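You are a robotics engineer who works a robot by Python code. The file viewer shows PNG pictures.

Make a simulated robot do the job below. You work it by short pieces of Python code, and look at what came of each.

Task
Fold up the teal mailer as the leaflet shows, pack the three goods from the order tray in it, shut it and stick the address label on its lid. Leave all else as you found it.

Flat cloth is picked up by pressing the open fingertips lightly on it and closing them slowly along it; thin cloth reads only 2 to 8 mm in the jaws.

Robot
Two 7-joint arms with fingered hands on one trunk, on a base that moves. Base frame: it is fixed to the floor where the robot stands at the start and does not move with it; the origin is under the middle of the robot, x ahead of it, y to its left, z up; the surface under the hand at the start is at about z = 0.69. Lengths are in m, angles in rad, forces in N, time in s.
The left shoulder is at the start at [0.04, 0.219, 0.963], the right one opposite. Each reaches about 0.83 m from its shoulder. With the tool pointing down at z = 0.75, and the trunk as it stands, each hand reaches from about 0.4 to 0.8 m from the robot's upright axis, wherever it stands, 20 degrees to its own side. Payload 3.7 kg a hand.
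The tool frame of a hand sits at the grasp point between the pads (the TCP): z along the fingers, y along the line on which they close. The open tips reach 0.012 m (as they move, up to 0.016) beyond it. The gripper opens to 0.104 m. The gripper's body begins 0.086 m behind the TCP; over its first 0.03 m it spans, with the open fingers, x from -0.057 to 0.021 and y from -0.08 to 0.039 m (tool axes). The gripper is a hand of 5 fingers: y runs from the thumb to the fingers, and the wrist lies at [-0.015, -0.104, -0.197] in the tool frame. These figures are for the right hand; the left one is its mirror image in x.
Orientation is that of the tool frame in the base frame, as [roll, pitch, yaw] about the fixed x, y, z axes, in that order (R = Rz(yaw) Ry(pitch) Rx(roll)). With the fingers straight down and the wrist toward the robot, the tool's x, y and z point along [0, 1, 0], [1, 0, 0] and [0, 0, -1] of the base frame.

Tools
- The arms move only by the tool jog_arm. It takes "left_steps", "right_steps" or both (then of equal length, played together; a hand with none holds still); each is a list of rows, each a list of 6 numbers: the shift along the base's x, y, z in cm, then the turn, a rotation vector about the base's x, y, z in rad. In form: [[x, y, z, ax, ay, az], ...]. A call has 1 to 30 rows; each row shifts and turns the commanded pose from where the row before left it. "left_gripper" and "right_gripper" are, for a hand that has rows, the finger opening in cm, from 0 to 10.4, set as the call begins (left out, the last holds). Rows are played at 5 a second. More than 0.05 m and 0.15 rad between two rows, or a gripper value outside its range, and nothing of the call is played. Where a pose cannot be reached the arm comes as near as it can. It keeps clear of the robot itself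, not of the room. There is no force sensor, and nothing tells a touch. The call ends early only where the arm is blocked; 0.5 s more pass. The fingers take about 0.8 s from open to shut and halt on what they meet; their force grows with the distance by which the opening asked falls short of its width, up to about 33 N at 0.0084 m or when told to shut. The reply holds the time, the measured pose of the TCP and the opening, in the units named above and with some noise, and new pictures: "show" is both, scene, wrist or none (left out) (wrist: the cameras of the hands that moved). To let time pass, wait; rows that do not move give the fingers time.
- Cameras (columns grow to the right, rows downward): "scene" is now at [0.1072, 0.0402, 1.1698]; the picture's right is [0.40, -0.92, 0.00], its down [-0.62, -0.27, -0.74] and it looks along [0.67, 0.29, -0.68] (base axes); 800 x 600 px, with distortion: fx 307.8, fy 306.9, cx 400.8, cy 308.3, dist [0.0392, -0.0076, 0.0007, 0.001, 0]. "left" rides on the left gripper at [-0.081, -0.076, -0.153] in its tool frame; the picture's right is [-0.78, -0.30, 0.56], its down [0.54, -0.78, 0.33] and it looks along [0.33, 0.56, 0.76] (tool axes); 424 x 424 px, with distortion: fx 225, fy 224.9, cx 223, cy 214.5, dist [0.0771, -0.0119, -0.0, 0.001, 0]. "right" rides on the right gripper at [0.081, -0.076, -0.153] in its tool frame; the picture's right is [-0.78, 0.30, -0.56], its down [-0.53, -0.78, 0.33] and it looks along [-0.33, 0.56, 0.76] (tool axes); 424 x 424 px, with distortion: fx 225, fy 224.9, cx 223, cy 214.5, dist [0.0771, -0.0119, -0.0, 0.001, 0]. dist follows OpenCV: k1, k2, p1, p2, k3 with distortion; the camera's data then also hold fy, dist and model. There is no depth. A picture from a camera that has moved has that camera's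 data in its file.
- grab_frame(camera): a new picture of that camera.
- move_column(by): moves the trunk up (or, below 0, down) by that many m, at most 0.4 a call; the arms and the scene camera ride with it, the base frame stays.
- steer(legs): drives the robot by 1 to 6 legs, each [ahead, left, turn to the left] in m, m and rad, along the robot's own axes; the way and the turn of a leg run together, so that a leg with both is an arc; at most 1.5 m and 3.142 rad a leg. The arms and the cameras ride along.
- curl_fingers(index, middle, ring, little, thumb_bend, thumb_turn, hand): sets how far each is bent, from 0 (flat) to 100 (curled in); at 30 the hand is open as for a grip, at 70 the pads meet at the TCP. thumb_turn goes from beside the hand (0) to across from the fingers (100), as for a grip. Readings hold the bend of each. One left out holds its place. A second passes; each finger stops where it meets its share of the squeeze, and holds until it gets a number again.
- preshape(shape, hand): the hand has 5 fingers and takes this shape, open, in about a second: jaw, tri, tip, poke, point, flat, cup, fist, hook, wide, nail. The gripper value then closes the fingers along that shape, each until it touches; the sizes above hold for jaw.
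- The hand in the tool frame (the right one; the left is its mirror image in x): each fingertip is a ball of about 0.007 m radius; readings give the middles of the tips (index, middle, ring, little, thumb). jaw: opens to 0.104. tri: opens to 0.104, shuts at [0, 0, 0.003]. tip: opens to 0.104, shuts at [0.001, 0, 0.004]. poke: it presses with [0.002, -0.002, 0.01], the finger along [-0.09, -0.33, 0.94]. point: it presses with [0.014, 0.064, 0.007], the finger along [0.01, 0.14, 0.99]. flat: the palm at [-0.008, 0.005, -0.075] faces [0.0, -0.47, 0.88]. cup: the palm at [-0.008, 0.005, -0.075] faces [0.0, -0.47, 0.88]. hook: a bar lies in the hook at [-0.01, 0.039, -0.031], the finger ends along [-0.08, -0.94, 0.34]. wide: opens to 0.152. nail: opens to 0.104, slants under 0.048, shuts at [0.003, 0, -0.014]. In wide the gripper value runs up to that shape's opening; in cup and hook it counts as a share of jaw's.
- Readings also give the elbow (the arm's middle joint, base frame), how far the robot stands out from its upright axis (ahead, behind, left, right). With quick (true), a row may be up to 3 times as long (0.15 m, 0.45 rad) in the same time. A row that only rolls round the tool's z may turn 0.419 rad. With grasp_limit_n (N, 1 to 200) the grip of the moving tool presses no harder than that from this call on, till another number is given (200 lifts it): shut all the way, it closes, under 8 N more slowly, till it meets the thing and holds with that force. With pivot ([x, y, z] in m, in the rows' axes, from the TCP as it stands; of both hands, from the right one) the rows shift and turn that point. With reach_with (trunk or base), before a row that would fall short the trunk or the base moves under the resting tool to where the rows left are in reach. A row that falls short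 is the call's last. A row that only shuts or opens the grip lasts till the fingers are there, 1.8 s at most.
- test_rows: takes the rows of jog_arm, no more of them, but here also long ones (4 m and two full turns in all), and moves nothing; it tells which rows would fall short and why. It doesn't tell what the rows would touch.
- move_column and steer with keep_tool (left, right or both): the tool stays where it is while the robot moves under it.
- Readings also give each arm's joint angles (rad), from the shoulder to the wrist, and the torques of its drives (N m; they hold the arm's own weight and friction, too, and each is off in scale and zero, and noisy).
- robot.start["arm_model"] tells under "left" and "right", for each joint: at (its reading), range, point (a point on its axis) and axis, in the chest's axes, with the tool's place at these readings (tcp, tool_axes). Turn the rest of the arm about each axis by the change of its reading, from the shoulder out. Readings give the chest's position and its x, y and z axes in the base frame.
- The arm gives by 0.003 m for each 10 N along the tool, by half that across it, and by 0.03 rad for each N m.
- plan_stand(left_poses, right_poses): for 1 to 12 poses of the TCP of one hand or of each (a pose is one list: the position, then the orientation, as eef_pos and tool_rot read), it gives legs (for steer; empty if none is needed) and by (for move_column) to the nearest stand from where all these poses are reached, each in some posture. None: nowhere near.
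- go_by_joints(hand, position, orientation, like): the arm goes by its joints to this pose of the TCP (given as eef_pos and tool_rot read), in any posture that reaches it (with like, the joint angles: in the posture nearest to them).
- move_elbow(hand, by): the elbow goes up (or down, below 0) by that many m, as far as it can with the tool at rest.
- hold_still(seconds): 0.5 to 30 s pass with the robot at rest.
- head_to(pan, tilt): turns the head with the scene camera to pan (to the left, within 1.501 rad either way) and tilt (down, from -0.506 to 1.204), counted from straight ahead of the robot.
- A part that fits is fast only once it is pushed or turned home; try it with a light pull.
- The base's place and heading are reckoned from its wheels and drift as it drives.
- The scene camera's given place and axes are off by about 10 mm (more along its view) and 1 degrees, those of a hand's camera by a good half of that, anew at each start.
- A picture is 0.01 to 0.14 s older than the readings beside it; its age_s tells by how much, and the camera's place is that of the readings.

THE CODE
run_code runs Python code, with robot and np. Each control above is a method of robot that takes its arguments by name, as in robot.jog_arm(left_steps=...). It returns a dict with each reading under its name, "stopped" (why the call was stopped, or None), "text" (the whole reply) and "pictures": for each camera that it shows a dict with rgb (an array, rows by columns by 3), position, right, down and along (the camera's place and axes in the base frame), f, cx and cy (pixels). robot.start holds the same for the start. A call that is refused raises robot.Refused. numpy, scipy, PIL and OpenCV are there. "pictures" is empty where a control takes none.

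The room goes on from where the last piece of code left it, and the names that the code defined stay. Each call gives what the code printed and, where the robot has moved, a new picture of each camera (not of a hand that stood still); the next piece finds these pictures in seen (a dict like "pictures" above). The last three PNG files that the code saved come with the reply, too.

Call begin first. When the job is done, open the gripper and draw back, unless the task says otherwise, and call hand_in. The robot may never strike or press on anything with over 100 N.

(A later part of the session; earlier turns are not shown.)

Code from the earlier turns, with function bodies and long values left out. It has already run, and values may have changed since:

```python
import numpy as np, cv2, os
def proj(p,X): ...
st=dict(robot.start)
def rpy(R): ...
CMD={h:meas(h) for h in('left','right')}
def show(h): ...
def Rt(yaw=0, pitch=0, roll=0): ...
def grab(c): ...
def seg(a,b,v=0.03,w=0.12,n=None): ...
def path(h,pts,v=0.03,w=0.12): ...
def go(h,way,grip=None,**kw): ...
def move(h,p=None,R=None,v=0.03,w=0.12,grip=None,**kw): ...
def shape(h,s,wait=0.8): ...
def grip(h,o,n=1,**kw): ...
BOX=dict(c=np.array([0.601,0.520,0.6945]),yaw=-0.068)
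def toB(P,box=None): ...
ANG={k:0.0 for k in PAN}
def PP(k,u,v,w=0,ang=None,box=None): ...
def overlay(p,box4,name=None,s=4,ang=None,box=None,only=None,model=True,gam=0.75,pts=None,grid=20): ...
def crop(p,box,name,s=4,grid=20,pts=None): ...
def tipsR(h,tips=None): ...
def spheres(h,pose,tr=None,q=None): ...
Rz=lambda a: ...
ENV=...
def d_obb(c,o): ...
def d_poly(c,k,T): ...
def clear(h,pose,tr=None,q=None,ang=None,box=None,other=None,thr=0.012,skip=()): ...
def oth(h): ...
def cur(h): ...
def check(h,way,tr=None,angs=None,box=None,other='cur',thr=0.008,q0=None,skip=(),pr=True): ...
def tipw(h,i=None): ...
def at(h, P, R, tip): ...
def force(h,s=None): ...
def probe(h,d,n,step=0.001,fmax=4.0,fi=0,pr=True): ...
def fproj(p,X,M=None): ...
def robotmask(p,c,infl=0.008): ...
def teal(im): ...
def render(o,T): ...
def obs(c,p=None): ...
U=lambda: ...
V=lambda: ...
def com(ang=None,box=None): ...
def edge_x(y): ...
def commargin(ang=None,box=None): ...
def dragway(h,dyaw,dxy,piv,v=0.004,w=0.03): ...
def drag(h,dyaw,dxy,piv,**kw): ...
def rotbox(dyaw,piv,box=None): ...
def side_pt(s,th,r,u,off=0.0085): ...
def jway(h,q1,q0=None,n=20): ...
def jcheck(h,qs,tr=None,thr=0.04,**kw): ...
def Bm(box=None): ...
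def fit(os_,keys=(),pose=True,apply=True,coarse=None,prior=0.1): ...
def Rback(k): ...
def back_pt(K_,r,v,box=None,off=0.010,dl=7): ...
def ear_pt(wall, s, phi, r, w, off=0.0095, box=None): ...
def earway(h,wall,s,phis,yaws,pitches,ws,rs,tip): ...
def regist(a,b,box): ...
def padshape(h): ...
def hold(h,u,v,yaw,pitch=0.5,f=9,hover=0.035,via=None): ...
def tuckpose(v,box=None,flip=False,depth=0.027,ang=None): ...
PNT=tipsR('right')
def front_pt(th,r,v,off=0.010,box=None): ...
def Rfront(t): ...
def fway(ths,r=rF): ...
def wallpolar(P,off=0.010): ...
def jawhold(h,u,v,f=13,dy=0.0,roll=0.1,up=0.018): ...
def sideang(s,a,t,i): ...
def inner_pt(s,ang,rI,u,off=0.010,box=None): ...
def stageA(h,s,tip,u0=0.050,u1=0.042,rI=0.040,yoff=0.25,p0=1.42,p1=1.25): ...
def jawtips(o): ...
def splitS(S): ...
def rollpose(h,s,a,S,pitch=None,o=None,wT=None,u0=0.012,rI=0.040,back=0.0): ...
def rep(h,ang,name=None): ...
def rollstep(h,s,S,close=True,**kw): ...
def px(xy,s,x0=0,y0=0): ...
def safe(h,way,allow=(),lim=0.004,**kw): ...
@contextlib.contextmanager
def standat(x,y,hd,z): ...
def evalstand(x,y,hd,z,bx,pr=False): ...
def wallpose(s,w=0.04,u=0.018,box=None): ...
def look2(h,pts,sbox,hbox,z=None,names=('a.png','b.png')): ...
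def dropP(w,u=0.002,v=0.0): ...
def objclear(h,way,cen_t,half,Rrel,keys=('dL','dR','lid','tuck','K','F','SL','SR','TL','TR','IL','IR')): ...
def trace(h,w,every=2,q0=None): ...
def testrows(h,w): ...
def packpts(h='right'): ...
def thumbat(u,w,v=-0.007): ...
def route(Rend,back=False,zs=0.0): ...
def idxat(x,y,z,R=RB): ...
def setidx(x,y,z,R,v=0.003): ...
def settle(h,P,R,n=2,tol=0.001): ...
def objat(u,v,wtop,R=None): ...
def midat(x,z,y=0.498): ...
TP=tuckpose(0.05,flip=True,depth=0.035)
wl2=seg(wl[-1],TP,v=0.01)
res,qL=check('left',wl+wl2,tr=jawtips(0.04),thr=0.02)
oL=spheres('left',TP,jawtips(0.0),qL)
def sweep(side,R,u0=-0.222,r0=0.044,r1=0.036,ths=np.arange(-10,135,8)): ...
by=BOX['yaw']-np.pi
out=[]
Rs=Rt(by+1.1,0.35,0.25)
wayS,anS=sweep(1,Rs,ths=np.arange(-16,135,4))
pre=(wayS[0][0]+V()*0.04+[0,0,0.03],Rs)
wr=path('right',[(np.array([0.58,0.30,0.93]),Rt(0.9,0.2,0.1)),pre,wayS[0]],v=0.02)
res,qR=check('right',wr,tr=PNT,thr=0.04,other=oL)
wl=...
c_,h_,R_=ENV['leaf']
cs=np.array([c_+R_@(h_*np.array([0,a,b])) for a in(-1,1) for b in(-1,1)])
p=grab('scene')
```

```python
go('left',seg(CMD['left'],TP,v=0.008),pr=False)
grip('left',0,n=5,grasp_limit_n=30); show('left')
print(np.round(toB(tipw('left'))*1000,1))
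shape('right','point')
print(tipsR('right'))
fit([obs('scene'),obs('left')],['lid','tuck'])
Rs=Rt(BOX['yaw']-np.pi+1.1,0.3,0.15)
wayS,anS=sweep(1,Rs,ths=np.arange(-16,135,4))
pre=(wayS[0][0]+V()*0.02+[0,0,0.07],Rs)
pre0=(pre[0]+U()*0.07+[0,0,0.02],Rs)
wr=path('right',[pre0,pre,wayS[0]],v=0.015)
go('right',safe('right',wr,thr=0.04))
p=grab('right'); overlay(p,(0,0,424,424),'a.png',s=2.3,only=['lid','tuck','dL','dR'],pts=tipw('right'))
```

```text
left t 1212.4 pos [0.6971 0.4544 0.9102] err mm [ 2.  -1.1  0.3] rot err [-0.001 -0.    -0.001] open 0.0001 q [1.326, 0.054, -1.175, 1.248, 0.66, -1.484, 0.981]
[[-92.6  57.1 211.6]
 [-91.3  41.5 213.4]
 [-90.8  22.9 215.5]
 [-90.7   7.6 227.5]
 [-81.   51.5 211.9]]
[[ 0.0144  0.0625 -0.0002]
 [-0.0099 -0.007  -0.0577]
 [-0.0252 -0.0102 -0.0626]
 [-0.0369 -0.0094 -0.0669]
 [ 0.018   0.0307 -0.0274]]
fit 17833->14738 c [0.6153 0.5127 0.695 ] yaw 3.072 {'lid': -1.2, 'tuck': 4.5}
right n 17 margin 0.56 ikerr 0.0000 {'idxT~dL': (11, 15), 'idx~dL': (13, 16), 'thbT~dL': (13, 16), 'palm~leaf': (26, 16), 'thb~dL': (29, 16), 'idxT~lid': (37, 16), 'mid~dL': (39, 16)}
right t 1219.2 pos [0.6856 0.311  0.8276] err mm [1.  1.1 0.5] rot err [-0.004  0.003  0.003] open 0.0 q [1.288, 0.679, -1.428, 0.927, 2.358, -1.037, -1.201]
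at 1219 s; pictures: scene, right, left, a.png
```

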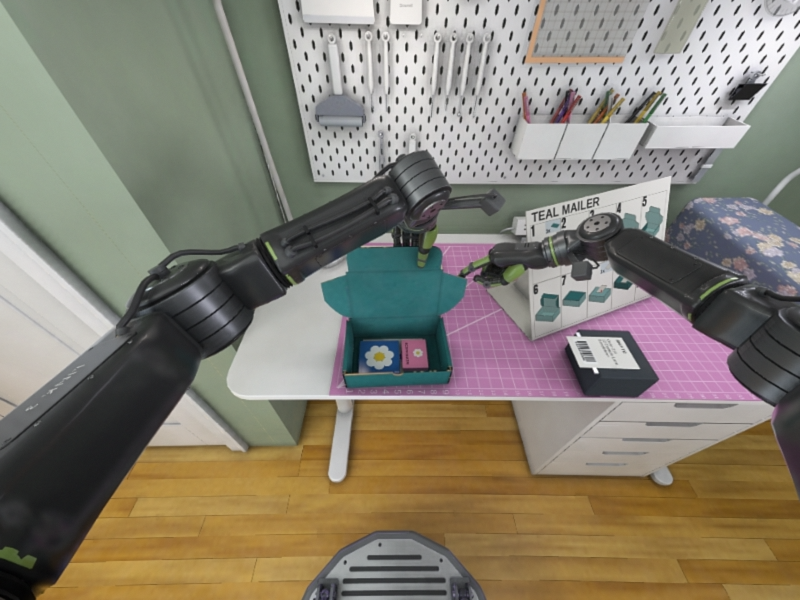

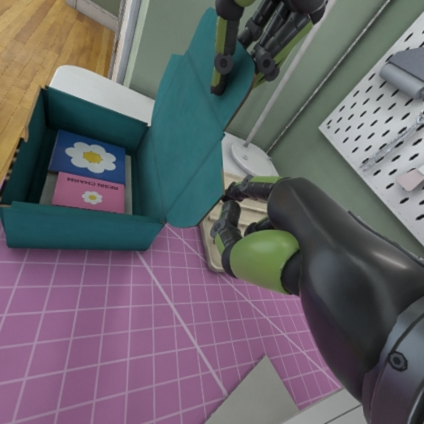

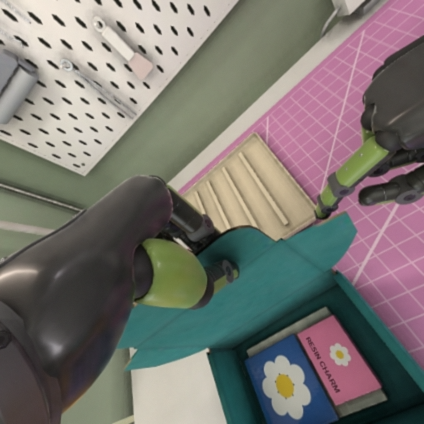

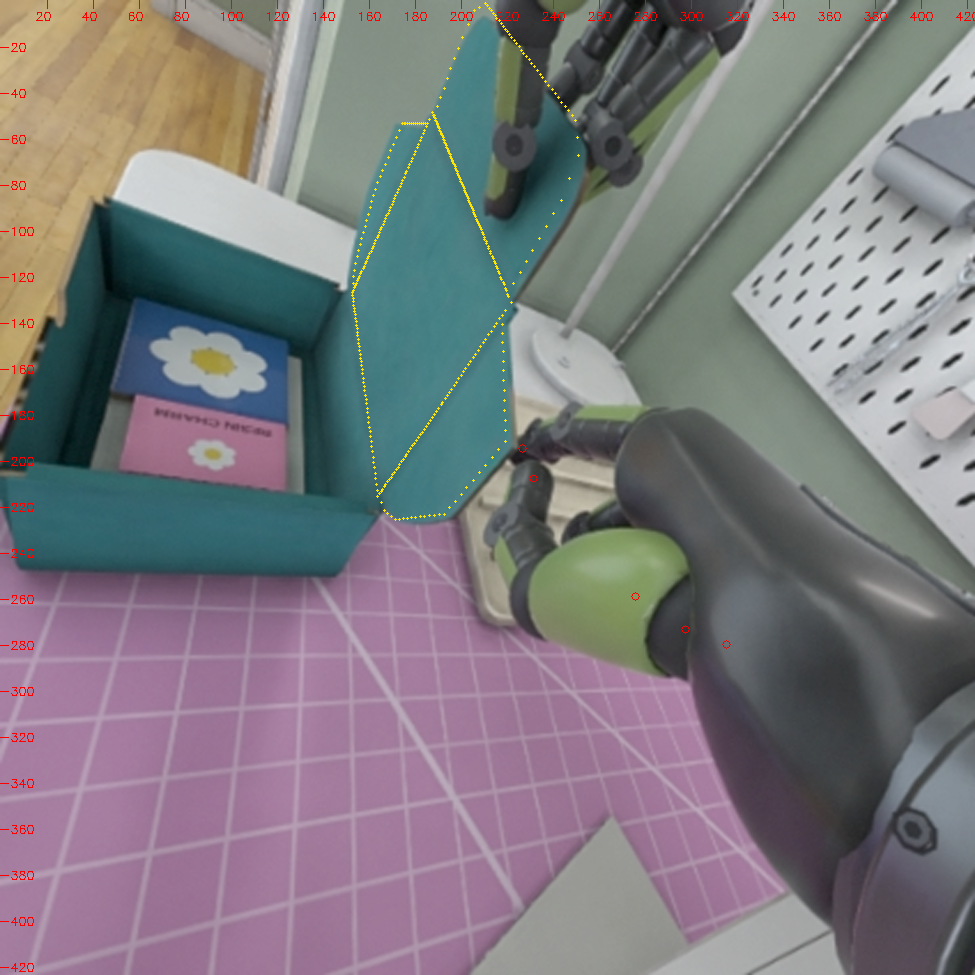

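```python
fit([obs('scene'),obs('left'),obs('right')],['lid','tuck'])
def sweepto(side,t0,t1,R,u0=-0.218,r0=0.041,r1=0.035,d=4):
    h='right' if side>0 else 'left'
    ths=np.linspace(t0,t1,int(abs(t1-t0)/d)+2)[1:]
    w,a=sweep(side,R,u0,r0,r1,ths)
    w0=path(h,[w[0]],v=0.005)
    f0=force(h)
    go(h,w0[:-1]+w,pr=False); show(h); print('dF',np.round(force(h)-f0,1),'tip',np.round(toB(tipw(h,0))*1000,1),st[h+'_fingertips'][0])
sweepto(1,-14,55,Rs)
ANG['dL']=50
fit([obs('scene'),obs('left'),obs('right')],['lid','tuck','dL'],coarse=True)
p=grab('left'); overlay(p,(120,140,424,424),'a.png',s=3,only=['lid','tuck','dL','dR','SL'],pts=tipw('right'))
```

```text
fit 23777->21860 c [0.6137 0.5097 0.695 ] yaw 3.095 {'lid': -1.9, 'tuck': 4.8}
right t 1223.3 pos [0.641  0.3219 0.8271] err mm [0.8 1.3 0.5] rot err [-0.005  0.005 -0.007] open 0.0 q [1.265, 0.838, -1.461, 1.239, 2.323, -0.894, -1.094]
dF [-3.2  2.7 -1. ] tip [-52.3 129.2 150.3] [0.0131, 0.0608, 0.0013]
fit 21771->20337 c [0.6102 0.5134 0.695 ] yaw 3.062 {'lid': -3.7, 'tuck': 5.0, 'dL': 43.9}
at 1223 s; pictures: scene, right, a.png
```

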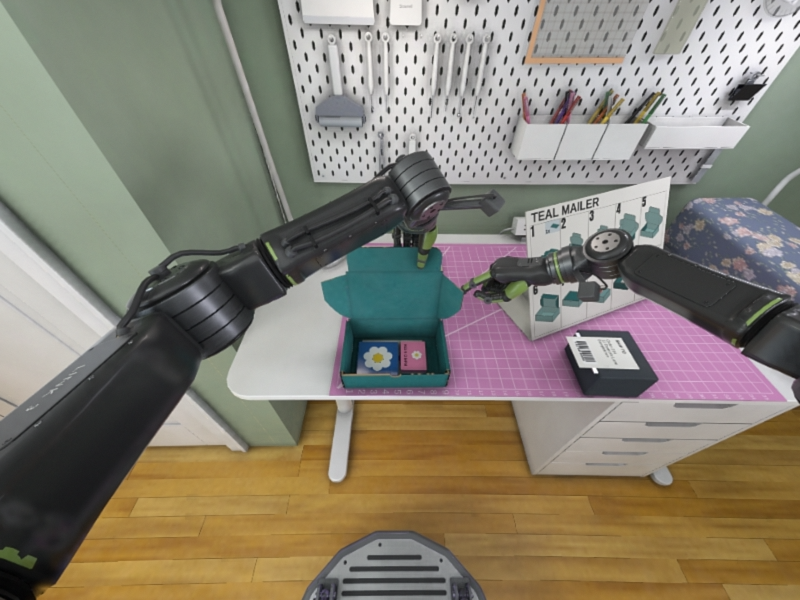

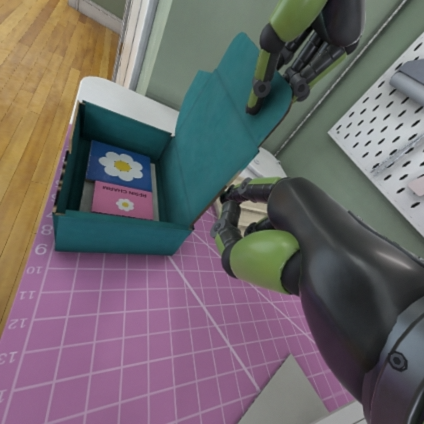

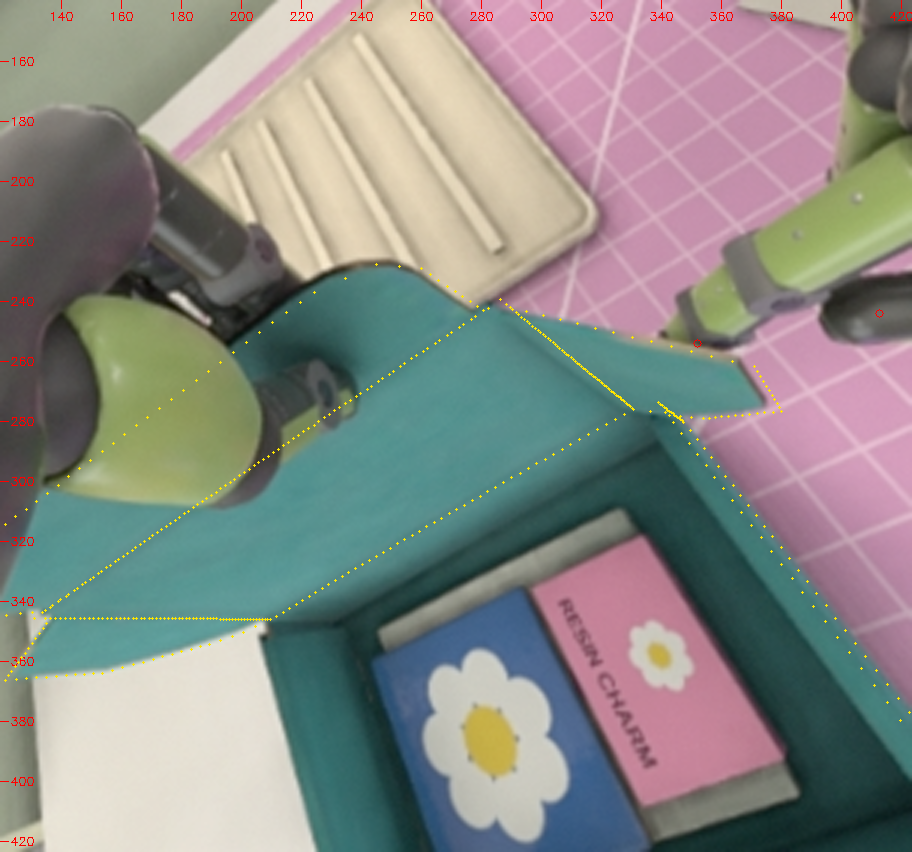

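```python
sweepto(1,50,105,Rs)
ANG['dL']=97
fit([obs('scene'),obs('left'),obs('right')],['lid','tuck','dL'],coarse=True)
p=grab('left'); overlay(p,(120,140,424,424),'a.png',s=3,only=['lid','tuck','dL','dR','SL'],pts=tipw('right'))
```

```text
right t 1226.6 pos [0.6263 0.3511 0.8293] err mm [ 0.5 -2.2  0.9] rot err [-0.006  0.003  0.001] open 0.0 q [1.292, 0.853, -1.517, 1.377, 2.292, -0.794, -1.007]
dF [2.7 0.4 0.1] tip [-43.3 100.5 154.9] [0.014, 0.0635, -0.0003]
fit 20933->20867 c [0.6069 0.5139 0.695 ] yaw 3.061 {'lid': -4.5, 'tuck': 4.8, 'dL': 108.6}
at 1227 s; pictures: scene, right, a.png
```

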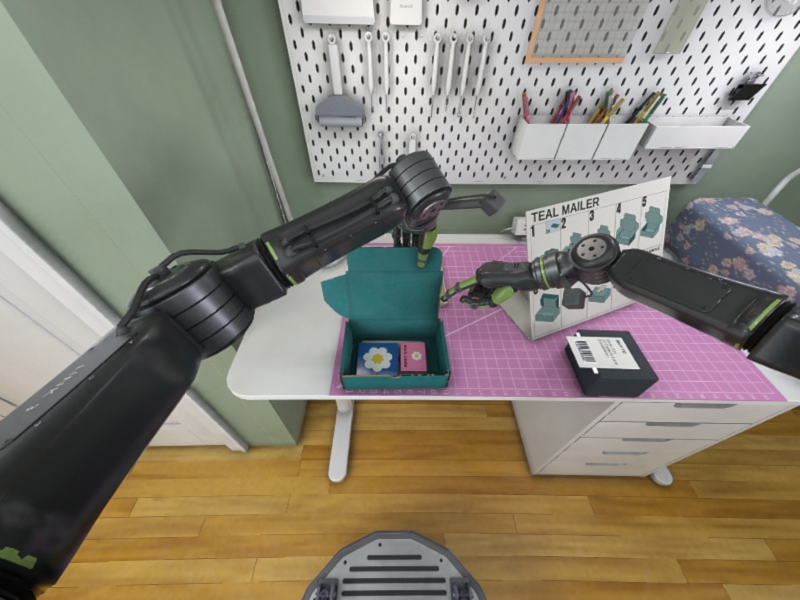

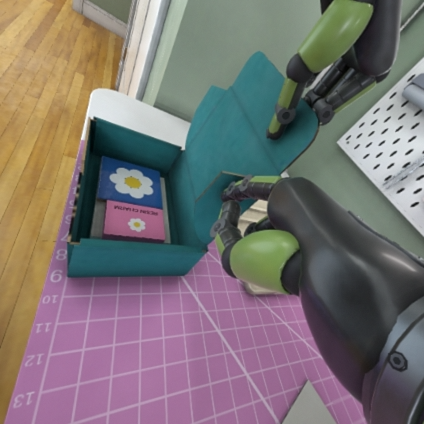

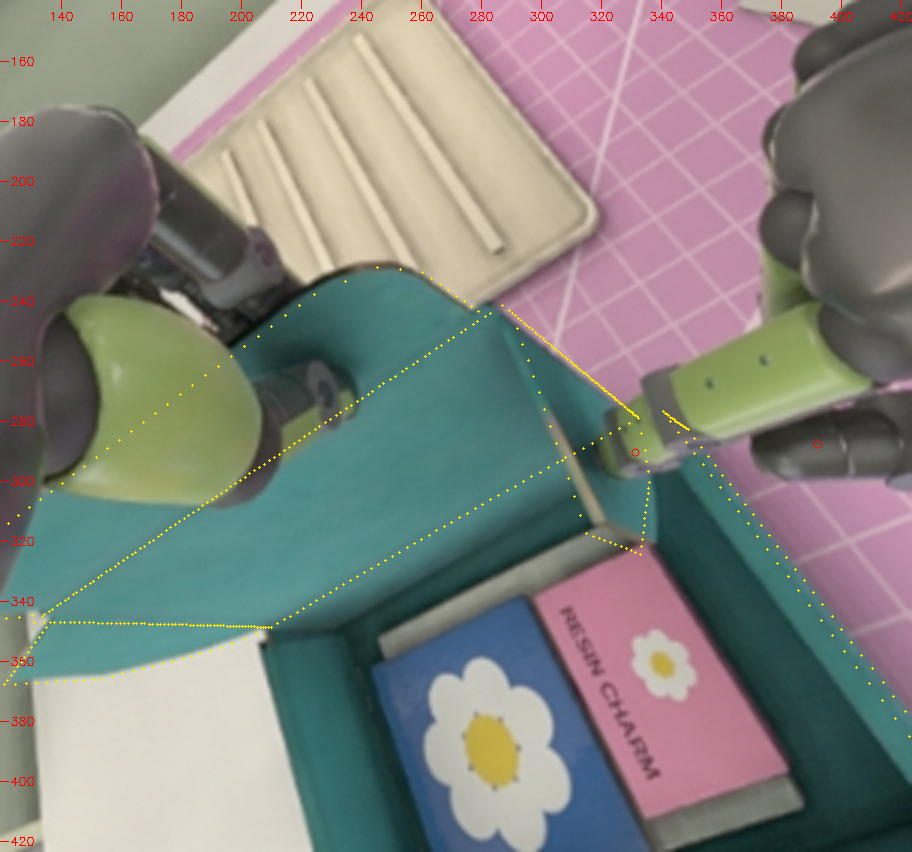

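```python
sweepto(1,106,134,Rs,r1=0.036)
ANG['dL']=128
p=grab('left'); overlay(p,(220,200,424,380),'a.png',s=4.5,only=['lid','tuck','dL','dR','SL'],pts=tipw('right'))
p=grab('right'); overlay(p,(120,100,300,280),'b.png',s=4.5,only=['lid','tuck','dL','dR','SL'],pts=tipw('right'))
```

```text
right t 1228.9 pos [0.6295 0.3722 0.8293] err mm [-0.4  0.8  1. ] rot err [-0.003  0.004  0.002] open 0.096 q [1.295, 0.82, -1.524, 1.389, 2.264, -0.763, -0.963]
dF [ 0.8  0.9 -0.1] tip [-47.6  81.1 154.8] [0.0138, 0.0618, -0.0005]
at 1229 s; pictures: scene, right, a.png, b.png
```

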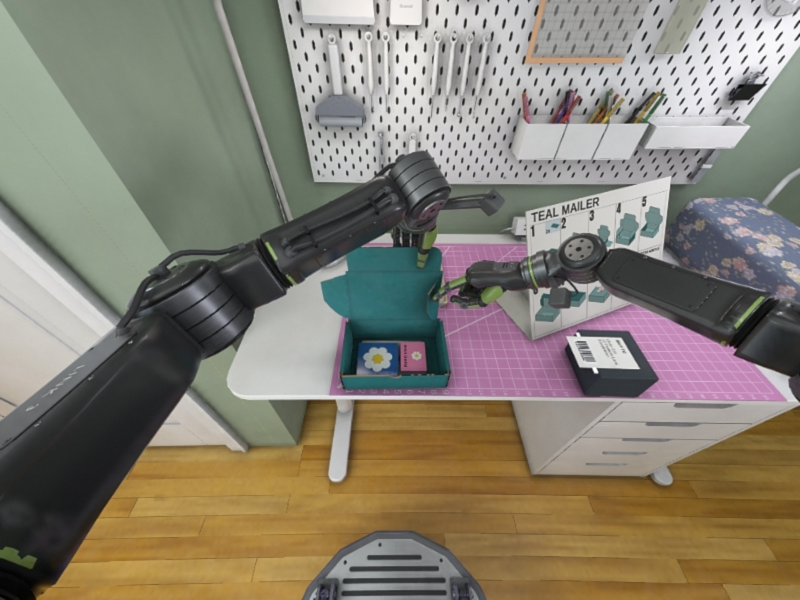

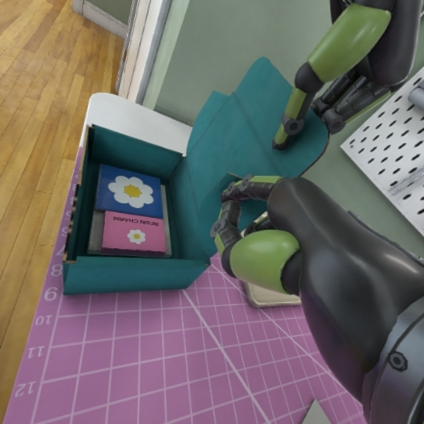

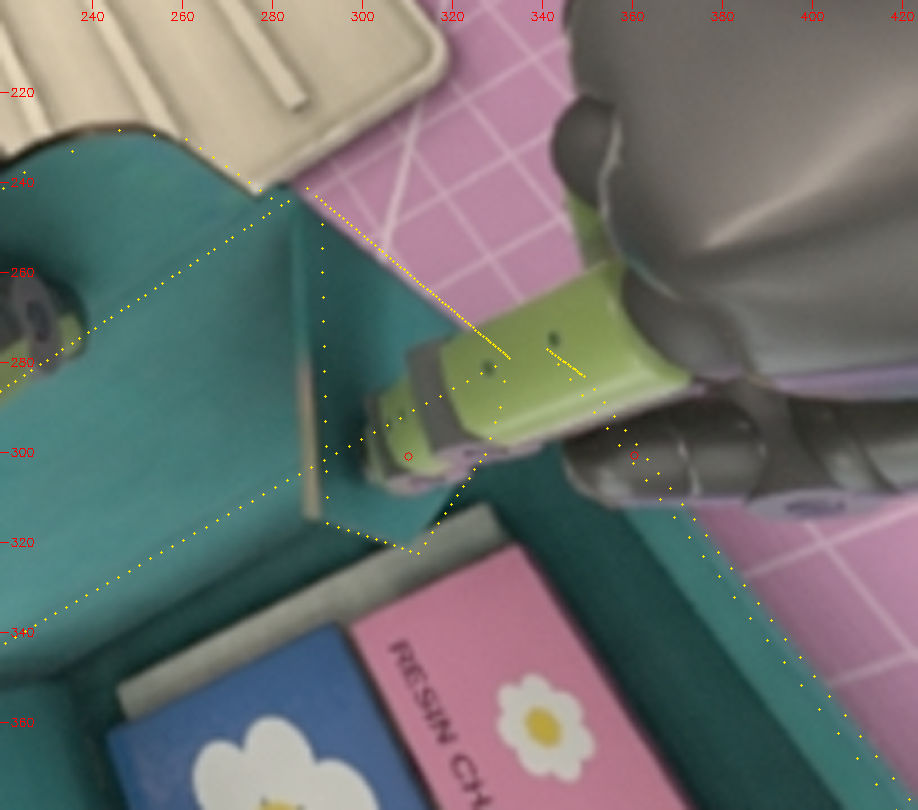

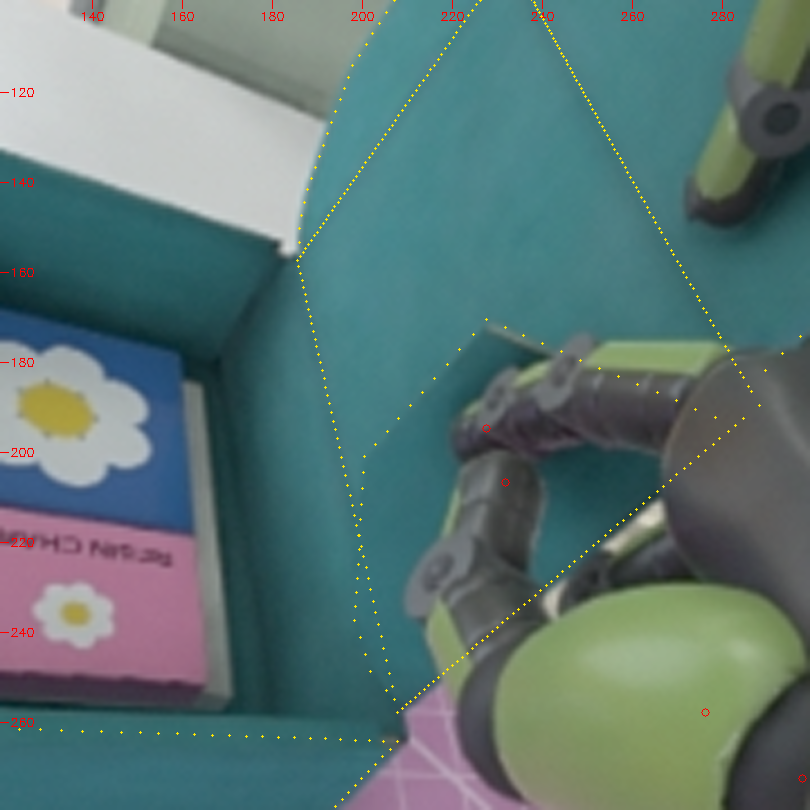

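```python
sweepto(1,132,65,Rs,r1=0.036,d=6)
ANG['dL']=90
move('right',CMD['right'][0]+V()*0.015+U()*0.02,v=0.01,pr=False)
fit([obs('scene'),obs('left'),obs('right')],['lid','tuck'])
p=grab('left'); overlay(p,(220,200,424,380),'a.png',s=4.5,only=['lid','tuck','dL','dR','SL','IL'],pts=tipw('right'))
p=grab('scene'); overlay(p,(400,240,500,400),'b.png',s=6,only=['lid','tuck','dL','dR','SL','IL'],pts=tipw('right'))
```

```text
right t 1231.5 pos [0.6291 0.3267 0.8291] err mm [ 0.5 -1.5  1.1] rot err [-0.003  0.004  0.002] open 0.096 q [1.26, 0.873, -1.461, 1.325, 2.302, -0.862, -1.058]
dF [-1.6 -4.2  1. ] tip [-50.9 126.5 154.6] [0.0138, 0.0618, -0.0005]
fit 21098->20095 c [0.6104 0.5112 0.695 ] yaw 3.087 {'lid': -3.0, 'tuck': 4.3}
at 1232 s; pictures: scene, right, a.png, b.png
```

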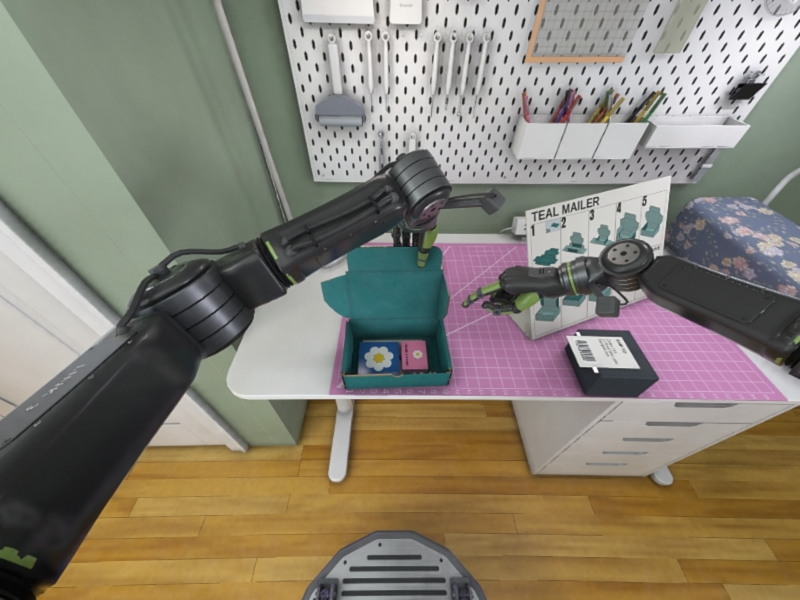

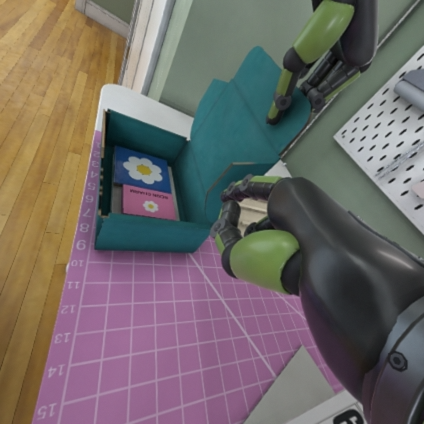

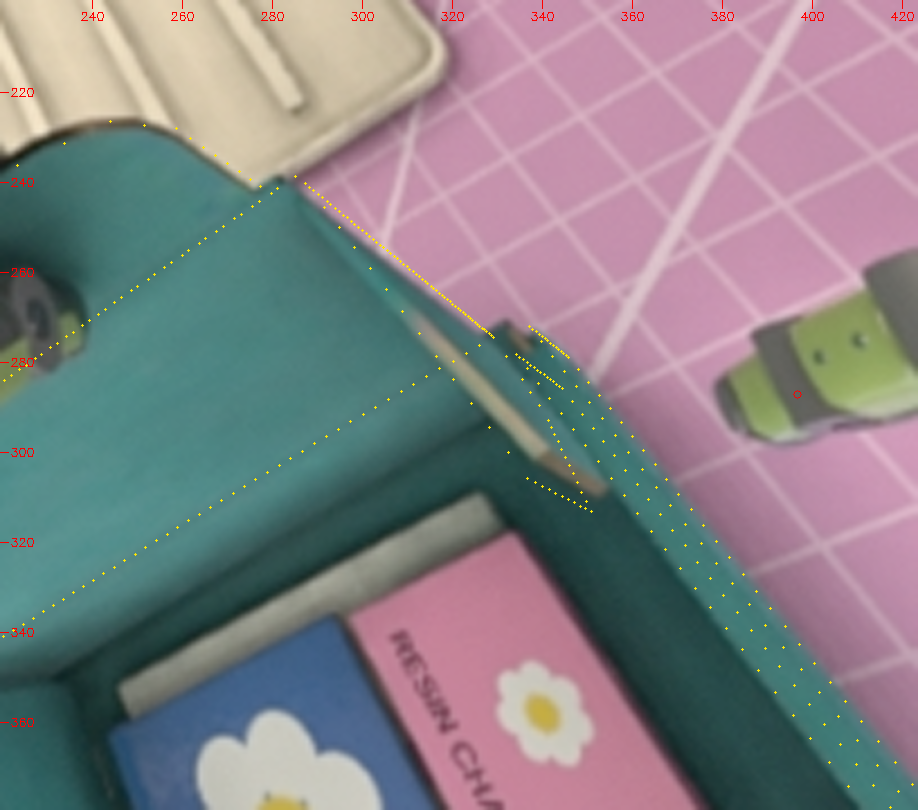

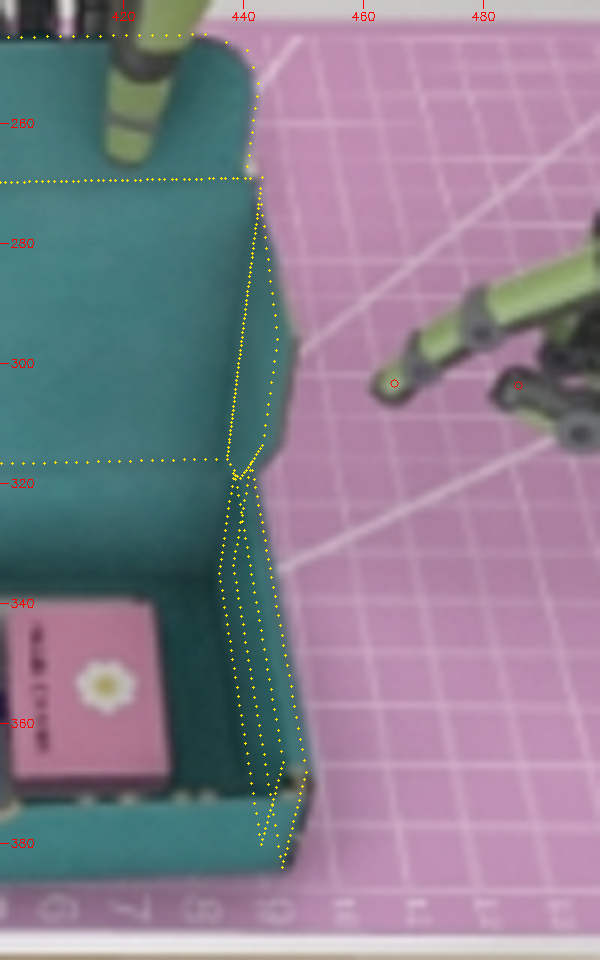

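```python
pl=grab('left'); ps=grab('scene')
for t in (78,82,86,90,94):
    X=np.array([PP('dL',-0.254,0.0985,-0.0015,{'dL':t}),PP('dL',-0.234,0.1515,-0.0015,{'dL':t}),PP('dL',-0.187,0.1515,-0.0015,{'dL':t})])
    print(t,np.round(proj(pl,X),1).tolist(),np.round(proj(ps,X),1).tolist())
crop(pl,(270,225,380,325),'a.png',s=9,grid=10)
crop(ps,(420,255,470,335),'b.png',s=11,grid=10)
```

```text
78 [[289.7, 239.9], [351.1, 295.4], [363.1, 304.7]] [[443.6, 271.7], [452.1, 295.4], [449.3, 313.1]]
82 [[289.7, 240.0], [347.2, 298.9], [359.8, 307.5]] [[443.6, 271.8], [450.3, 295.7], [447.6, 313.4]]
86 [[289.8, 240.1], [343.0, 302.0], [356.2, 310.1]] [[443.6, 271.8], [448.4, 295.9], [445.8, 313.6]]
90 [[289.9, 240.2], [338.7, 304.8], [352.5, 312.4]] [[443.6, 271.8], [446.6, 296.0], [444.0, 313.7]]
94 [[289.9, 240.3], [334.1, 307.2], [348.6, 314.4]] [[443.6, 271.8], [444.7, 296.0], [442.2, 313.8]]
at 1232 s; pictures: a.png, b.png
```

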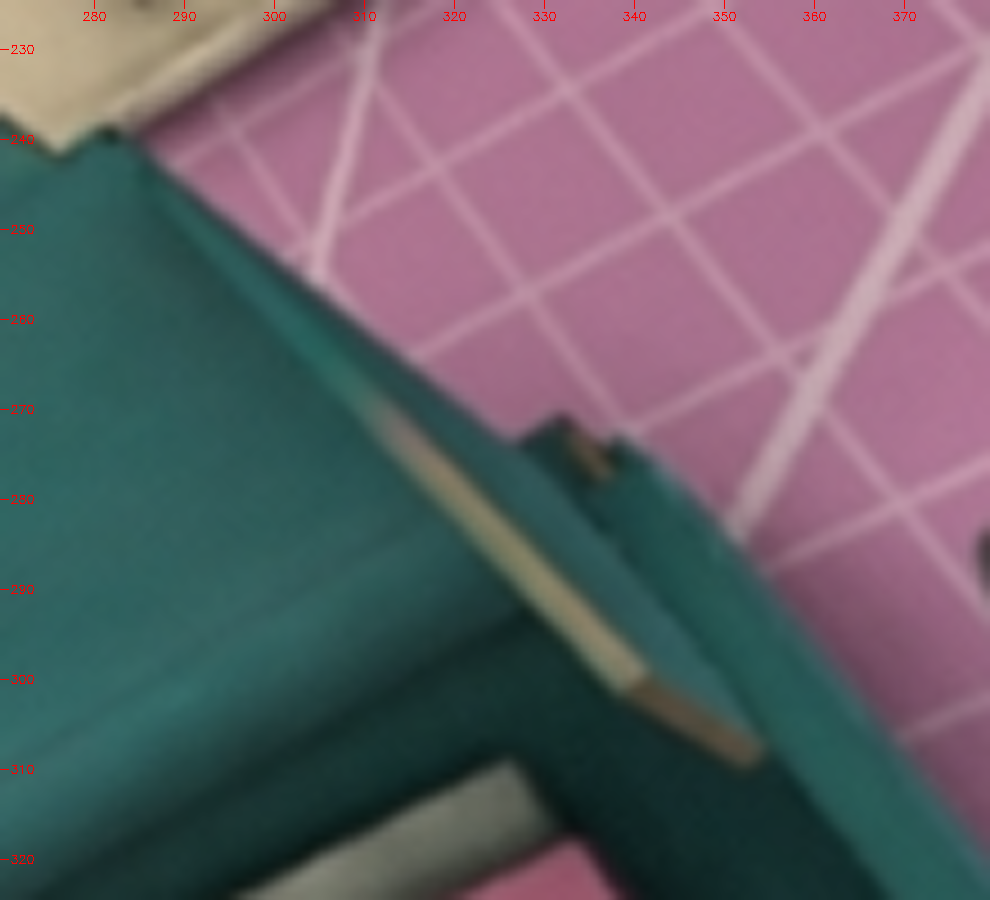

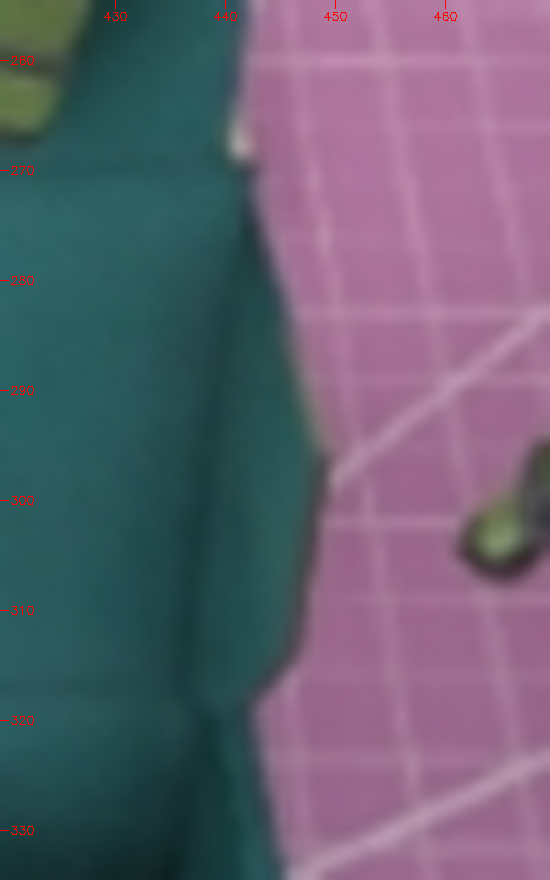

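```python
BOXs=dict(BOX)
sweepto(1,70,112,Rs,r1=0.036,d=6)
fit([obs('scene'),obs('left'),obs('right')],['lid','tuck'],apply=False)
print(BOX)
# go to the same place as before plus 4 mm further along the sweep
Pprev=np.array([0.6299,0.3714,0.8283])
d=-(V()*np.sin(np.radians(135))+U()*np.abs(np.cos(np.radians(135)))); print(d)
go('right',path('right',[(Pprev,Rs),(Pprev+d*0.0035,Rs)],v=0.003))
pl=grab('left'); crop(pl,(260,225,370,335),'a.png',s=8,grid=10)
sweepto(1,128,65,Rs,r1=0.036,d=6)
move('right',CMD['right'][0]+V()*0.015+U()*0.02,v=0.01,pr=False)
pl=grab('left'); crop(pl,(270,225,380,325),'b.png',s=9,grid=10)
```

```text
right t 1235.5 pos [0.6275 0.3557 0.8286] err mm [-0.1 -1.2  0.4] rot err [-0.006  0.003  0.001] open 0.0 q [1.306, 0.848, -1.527, 1.381, 2.293, -0.789, -0.997]
dF [ 1.   3.4 -0. ] tip [-40.9  95.  153.5] [0.0141, 0.0629, 0.0003]
fit 21441->20969 c [0.6088 0.5095 0.695 ] yaw 3.091 {'lid': -3.1, 'tuck': 4.9}
{'c': array([0.6104, 0.5112, 0.695 ]), 'yaw': np.float64(3.0874953232056725), 'tp': 0, 'tr': 0}
[ 0.7443  0.6678 -0.    ]
right t 1237.2 pos [0.6331 0.3733 0.8284] err mm [ 0.6 -0.4  0.1] rot err [-0.005  0.004  0.002] open 0.0961 q [1.306, 0.806, -1.531, 1.372, 2.269, -0.764, -0.963]
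right t 1240.1 pos [0.6344 0.3277 0.8289] err mm [1.3 1.  1.5] rot err [-0.005  0.003  0.001] open 0.0961 q [1.278, 0.852, -1.485, 1.288, 2.328, -0.866, -1.08]
dF [-0.3 -2.3 -0.9] tip [-49.3 123.1 154.9] [0.0141, 0.0627, -0.0008]
at 1241 s; pictures: scene, right, a.png, b.png
```

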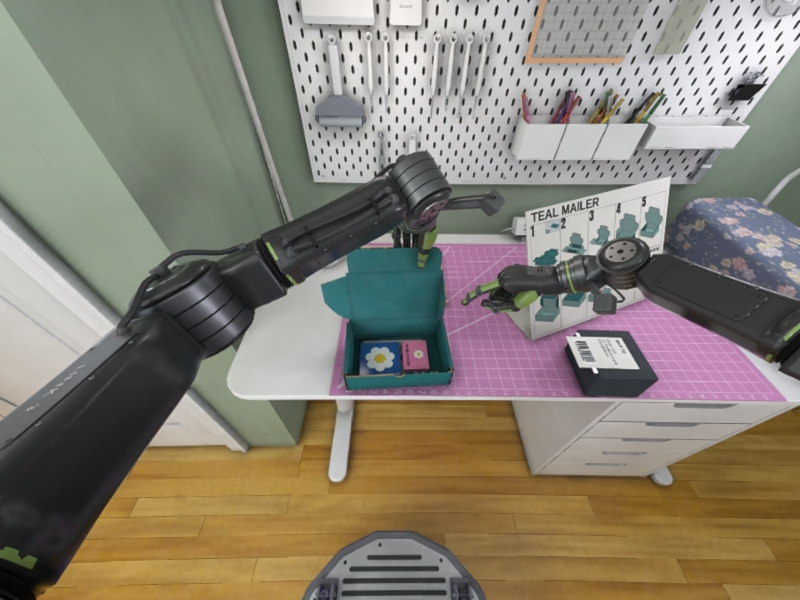

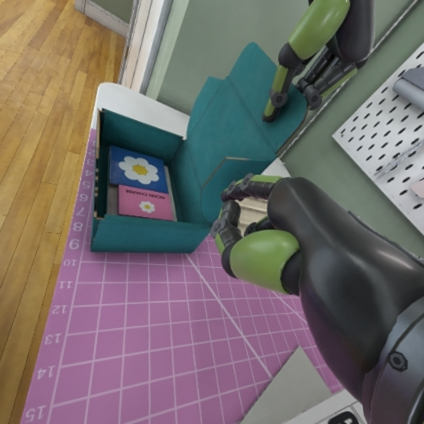

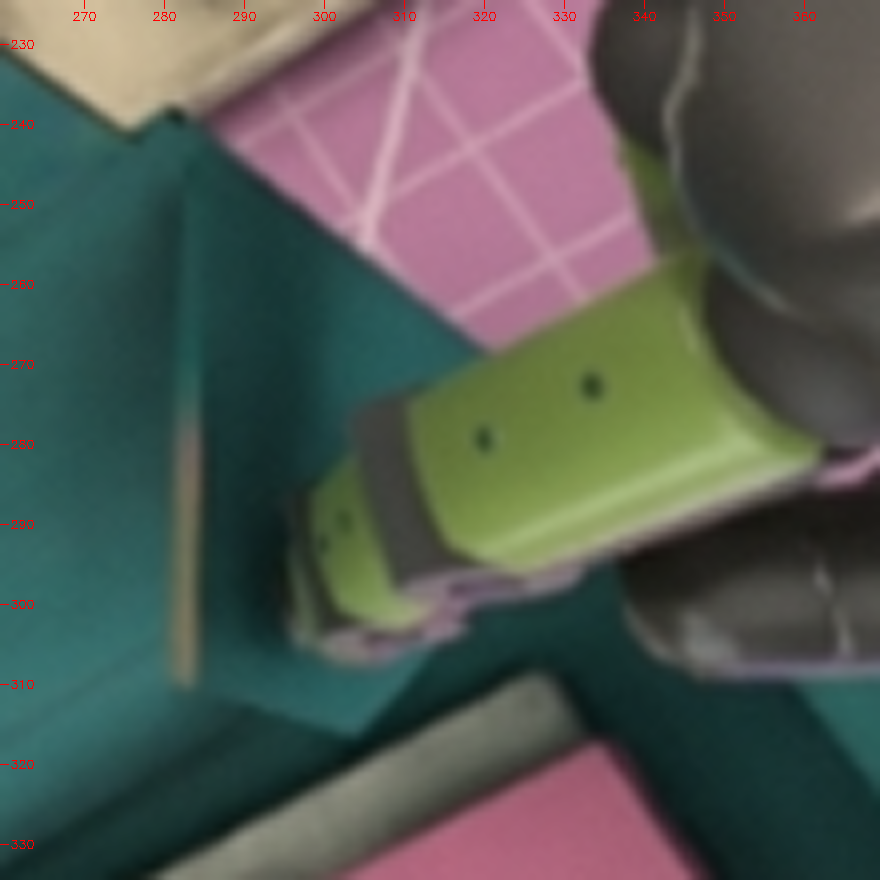

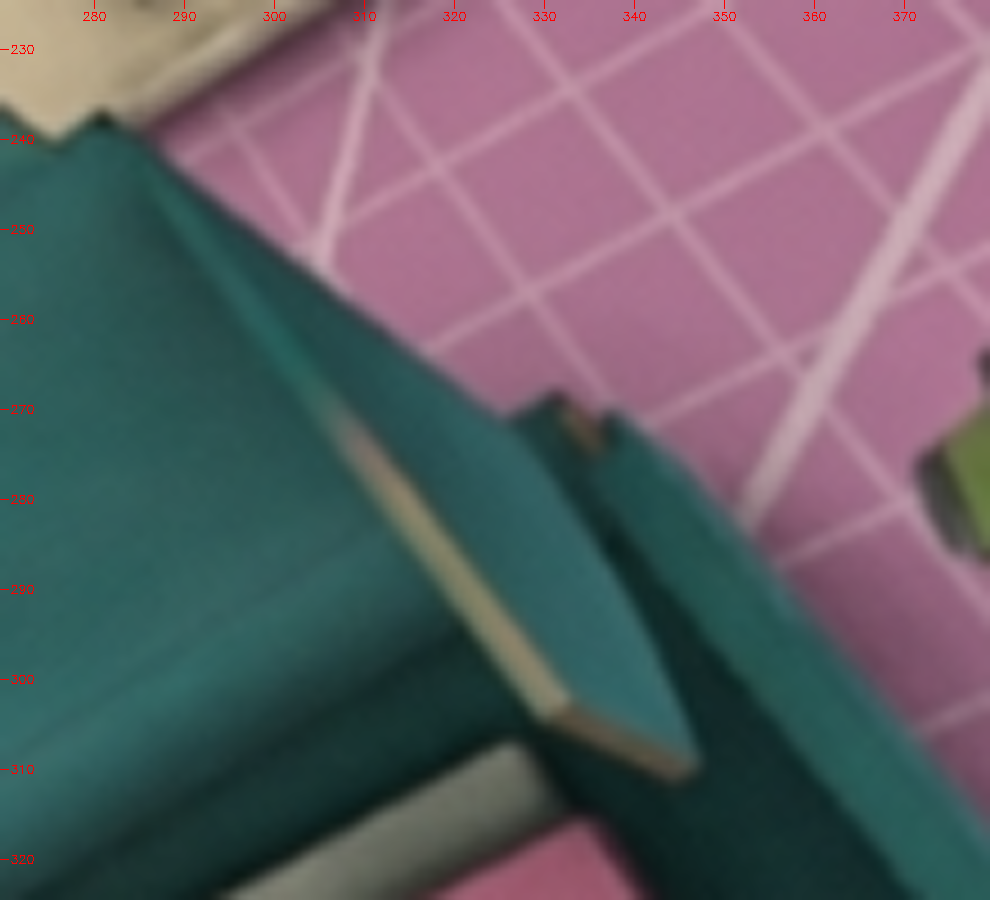

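```python
ANG['dL']=91
grip('left',4.0,n=4)
wl=path('left',[(CMD['left'][0]+[0,0,0.065],CMD['left'][1]),(np.array([0.60,0.72,0.98]),Rt(-0.7))],v=0.02,w=0.08)
go('left',safe('left',wl,thr=0.02))
shape('left','point')
fit([obs('scene'),obs('left'),obs('right')],['lid','tuck'])
TP=tuckpose(-0.05,flip=True,depth=0.035); TP=(TP[0],Rz(-0.07)@TP[1])
wr=path('right',[(np.array([0.58,0.31,0.93]),Rt(0.7,0.1,0.05))],v=0.02,w=0.08)
go('right',safe('right',wr,thr=0.03))
shape('right','jaw')
wr=path('right',[(np.array([0.62,0.40,0.99]),Rt(0.3)),(TP[0]+[0,0,0.065],TP[1])],v=0.02,w=0.08)
wr2=seg(wr[-1],TP,v=0.01)
res,qR=check('right',wr+wr2,tr=jawtips(0.04),thr=0.03); trace('right',wr+wr2,5)
oR=spheres('right',TP,jawtips(0.0),qR)
RsL=Rt(BOX['yaw']-np.pi-1.1,0.3,-0.15)
wayS,anS=sweep(-1,RsL,ths=np.arange(-16,135,4))
pre=(wayS[0][0]-V()*0.02+[0,0,0.07],RsL)
wl=path('left',[pre,wayS[0]],v=0.015)
res,qL=check('left',wl,tr=PNT,thr=0.04,other=oR); trace('left',wl,4)
check('left',wayS,tr=PNT,angs=anS,thr=0.04,other=oR,q0=qL); trace('left',wayS,9,q0=qL)
```

```text
left n 19 margin 0.47 ikerr 0.0000 {'thbT~tuck': (16, 0), 'midT~tuck': (19, 7), 'idxT~tuck': (19, 7)}
left t 1247.4 pos [0.5997 0.718  0.9804] err mm [-0.3 -2.   0.4] rot err [ 0.003 -0.001  0.008] open 0.0391 q [1.169, 0.941, -0.794, 1.958, 1.319, -1.447, 0.271]
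fit 16044->15106 c [0.6133 0.5085 0.695 ] yaw 3.122 {'lid': -2.4, 'tuck': 8.2}
right n 6 margin 0.66 ikerr 0.0000 {}
right t 1251.5 pos [0.581  0.3118 0.9294] err mm [ 1.   1.8 -0.6] rot err [-0.003 -0.003  0.001] open 0.0961 q [1.74, 1.094, -1.74, 1.848, 1.737, -0.787, -0.077]
right n 22 margin 0.47 ikerr 0.0000 {'cam~OTHER': (-2, 21), 'thbT~tuck': (16, 17), 'midT~tuck': (19, 21), 'ringT~tuck': (19, 21), 'litT~tuck': (20, 21), 'idxT~tuck': (20, 21), 'thb~tuck': (22, 19), 'midT~lid': (24, 21), 'idxT~lid': (25, 21), 'lit~tuck': (25, 21), 'thbT~lid': (25, 21), 'ringT~lid': (27, 21), 'ring~tuck': (29, 21), 'idx~tuck': (29, 21)}
0 [0.587 0.325 0.94 ] [ 1.74  1.04 -1.71  1.86  1.62 -0.83  0.12] m0.65 e0.000
5 [0.62 0.4  0.99] [ 1.78  0.71 -1.58  1.79  1.32 -1.18  0.76] m0.72 e0.000
10 [0.662 0.487 0.982] [ 1.74  0.37 -1.57  1.55  1.17 -1.31  1.07] m0.70 e0.000
15 [0.696 0.557 0.966] [ 1.71  0.07 -1.59  1.23  1.1  -1.37  1.21] m0.47 e0.000
20 [0.696 0.557 0.92 ] [ 1.62  0.08 -1.6   1.25  1.01 -1.33  1.25] m0.48 e0.000
21 [0.696 0.557 0.91 ] [ 1.6   0.08 -1.6   1.25  0.99 -1.32  1.26] m0.48 e0.000
left n 14 margin 0.62 ikerr 0.0000 {'wrist~wall': (-29, 8), 'flange~wall': (-15, 8), 'palm~OTHER': (4, 0), 'idx~OTHER': (8, 0), 'fore~wall': (9, 8), 'idxT~dR': (12, 12), 'thbT~dR': (13, 13), 'idx~dR': (13, 13), 'mid~OTHER': (20, 0), 'thb~dR': (29, 13), 'ring~OTHER': (32, 0), 'thbT~OTHER': (36, 0), 'idxT~lid': (37, 13), 'mid~dR': (38, 13), 'palm~wall': (39, 8)}
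0 [0.611 0.72  0.971] [ 1.14  0.96 -0.8   1.89  1.37 -1.36  0.15] m0.62 e0.000
4 [0.657 0.722 0.934] [ 1.05  0.91 -0.79  1.61  1.59 -1.18 -0.3 ] m0.83 e0.000
8 [0.703 0.724 0.896] [ 1.02  0.73 -0.72  1.18  1.8  -1.25 -0.83] m0.76 e0.000
12 [0.702 0.708 0.84 ] [ 0.92  0.67 -0.7   1.15  1.76 -1.19 -0.9 ] m0.82 e0.000
13 [0.702 0.704 0.826] [ 0.9   0.65 -0.69  1.13  1.75 -1.17 -0.92] m0.84 e0.000
left n 38 margin 0.82 ikerr 0.0000 {'wrist~wall': (-28, 0), 'flange~wall': (-9, 0), 'idx~dR': (1, 4), 'idxT~dR': (1, 32), 'fore~wall': (10, 0), 'thbT~dR': (13, 0), 'idx~lid': (24, 37), 'idxT~lid': (24, 37), 'idx~tuck': (25, 37), 'idx~OTHER': (28, 37), 'thb~dR': (29, 0), 'idxT~OTHER': (31, 37), 'idxT~tuck': (33, 37), 'mid~dR': (37, 4), 'mid~lid': (39, 37)}
0 [0.702 0.704 0.826] [ 0.9   0.65 -0.68  1.13  1.74 -1.18 -0.92] m0.83 e0.000
9 [0.675 0.709 0.829] [ 0.8   0.71 -0.61  1.3   1.7  -1.18 -0.85] m0.83 e0.000
18 [0.653 0.697 0.831] [ 0.73  0.73 -0.58  1.43  1.67 -1.15 -0.76] m0.86 e0.000
27 [0.641 0.675 0.832] [ 0.71  0.72 -0.59  1.51  1.62 -1.12 -0.68] m0.88 e0.000
36 [0.645 0.651 0.832] [ 0.73  0.67 -0.62  1.5   1.57 -1.11 -0.64] m0.90 e0.000
37 [0.646 0.649 0.831] [ 0.74  0.67 -0.62  1.5   1.57 -1.11 -0.64] m0.90 e0.000
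at 1254 s; pictures: scene, right, left
```

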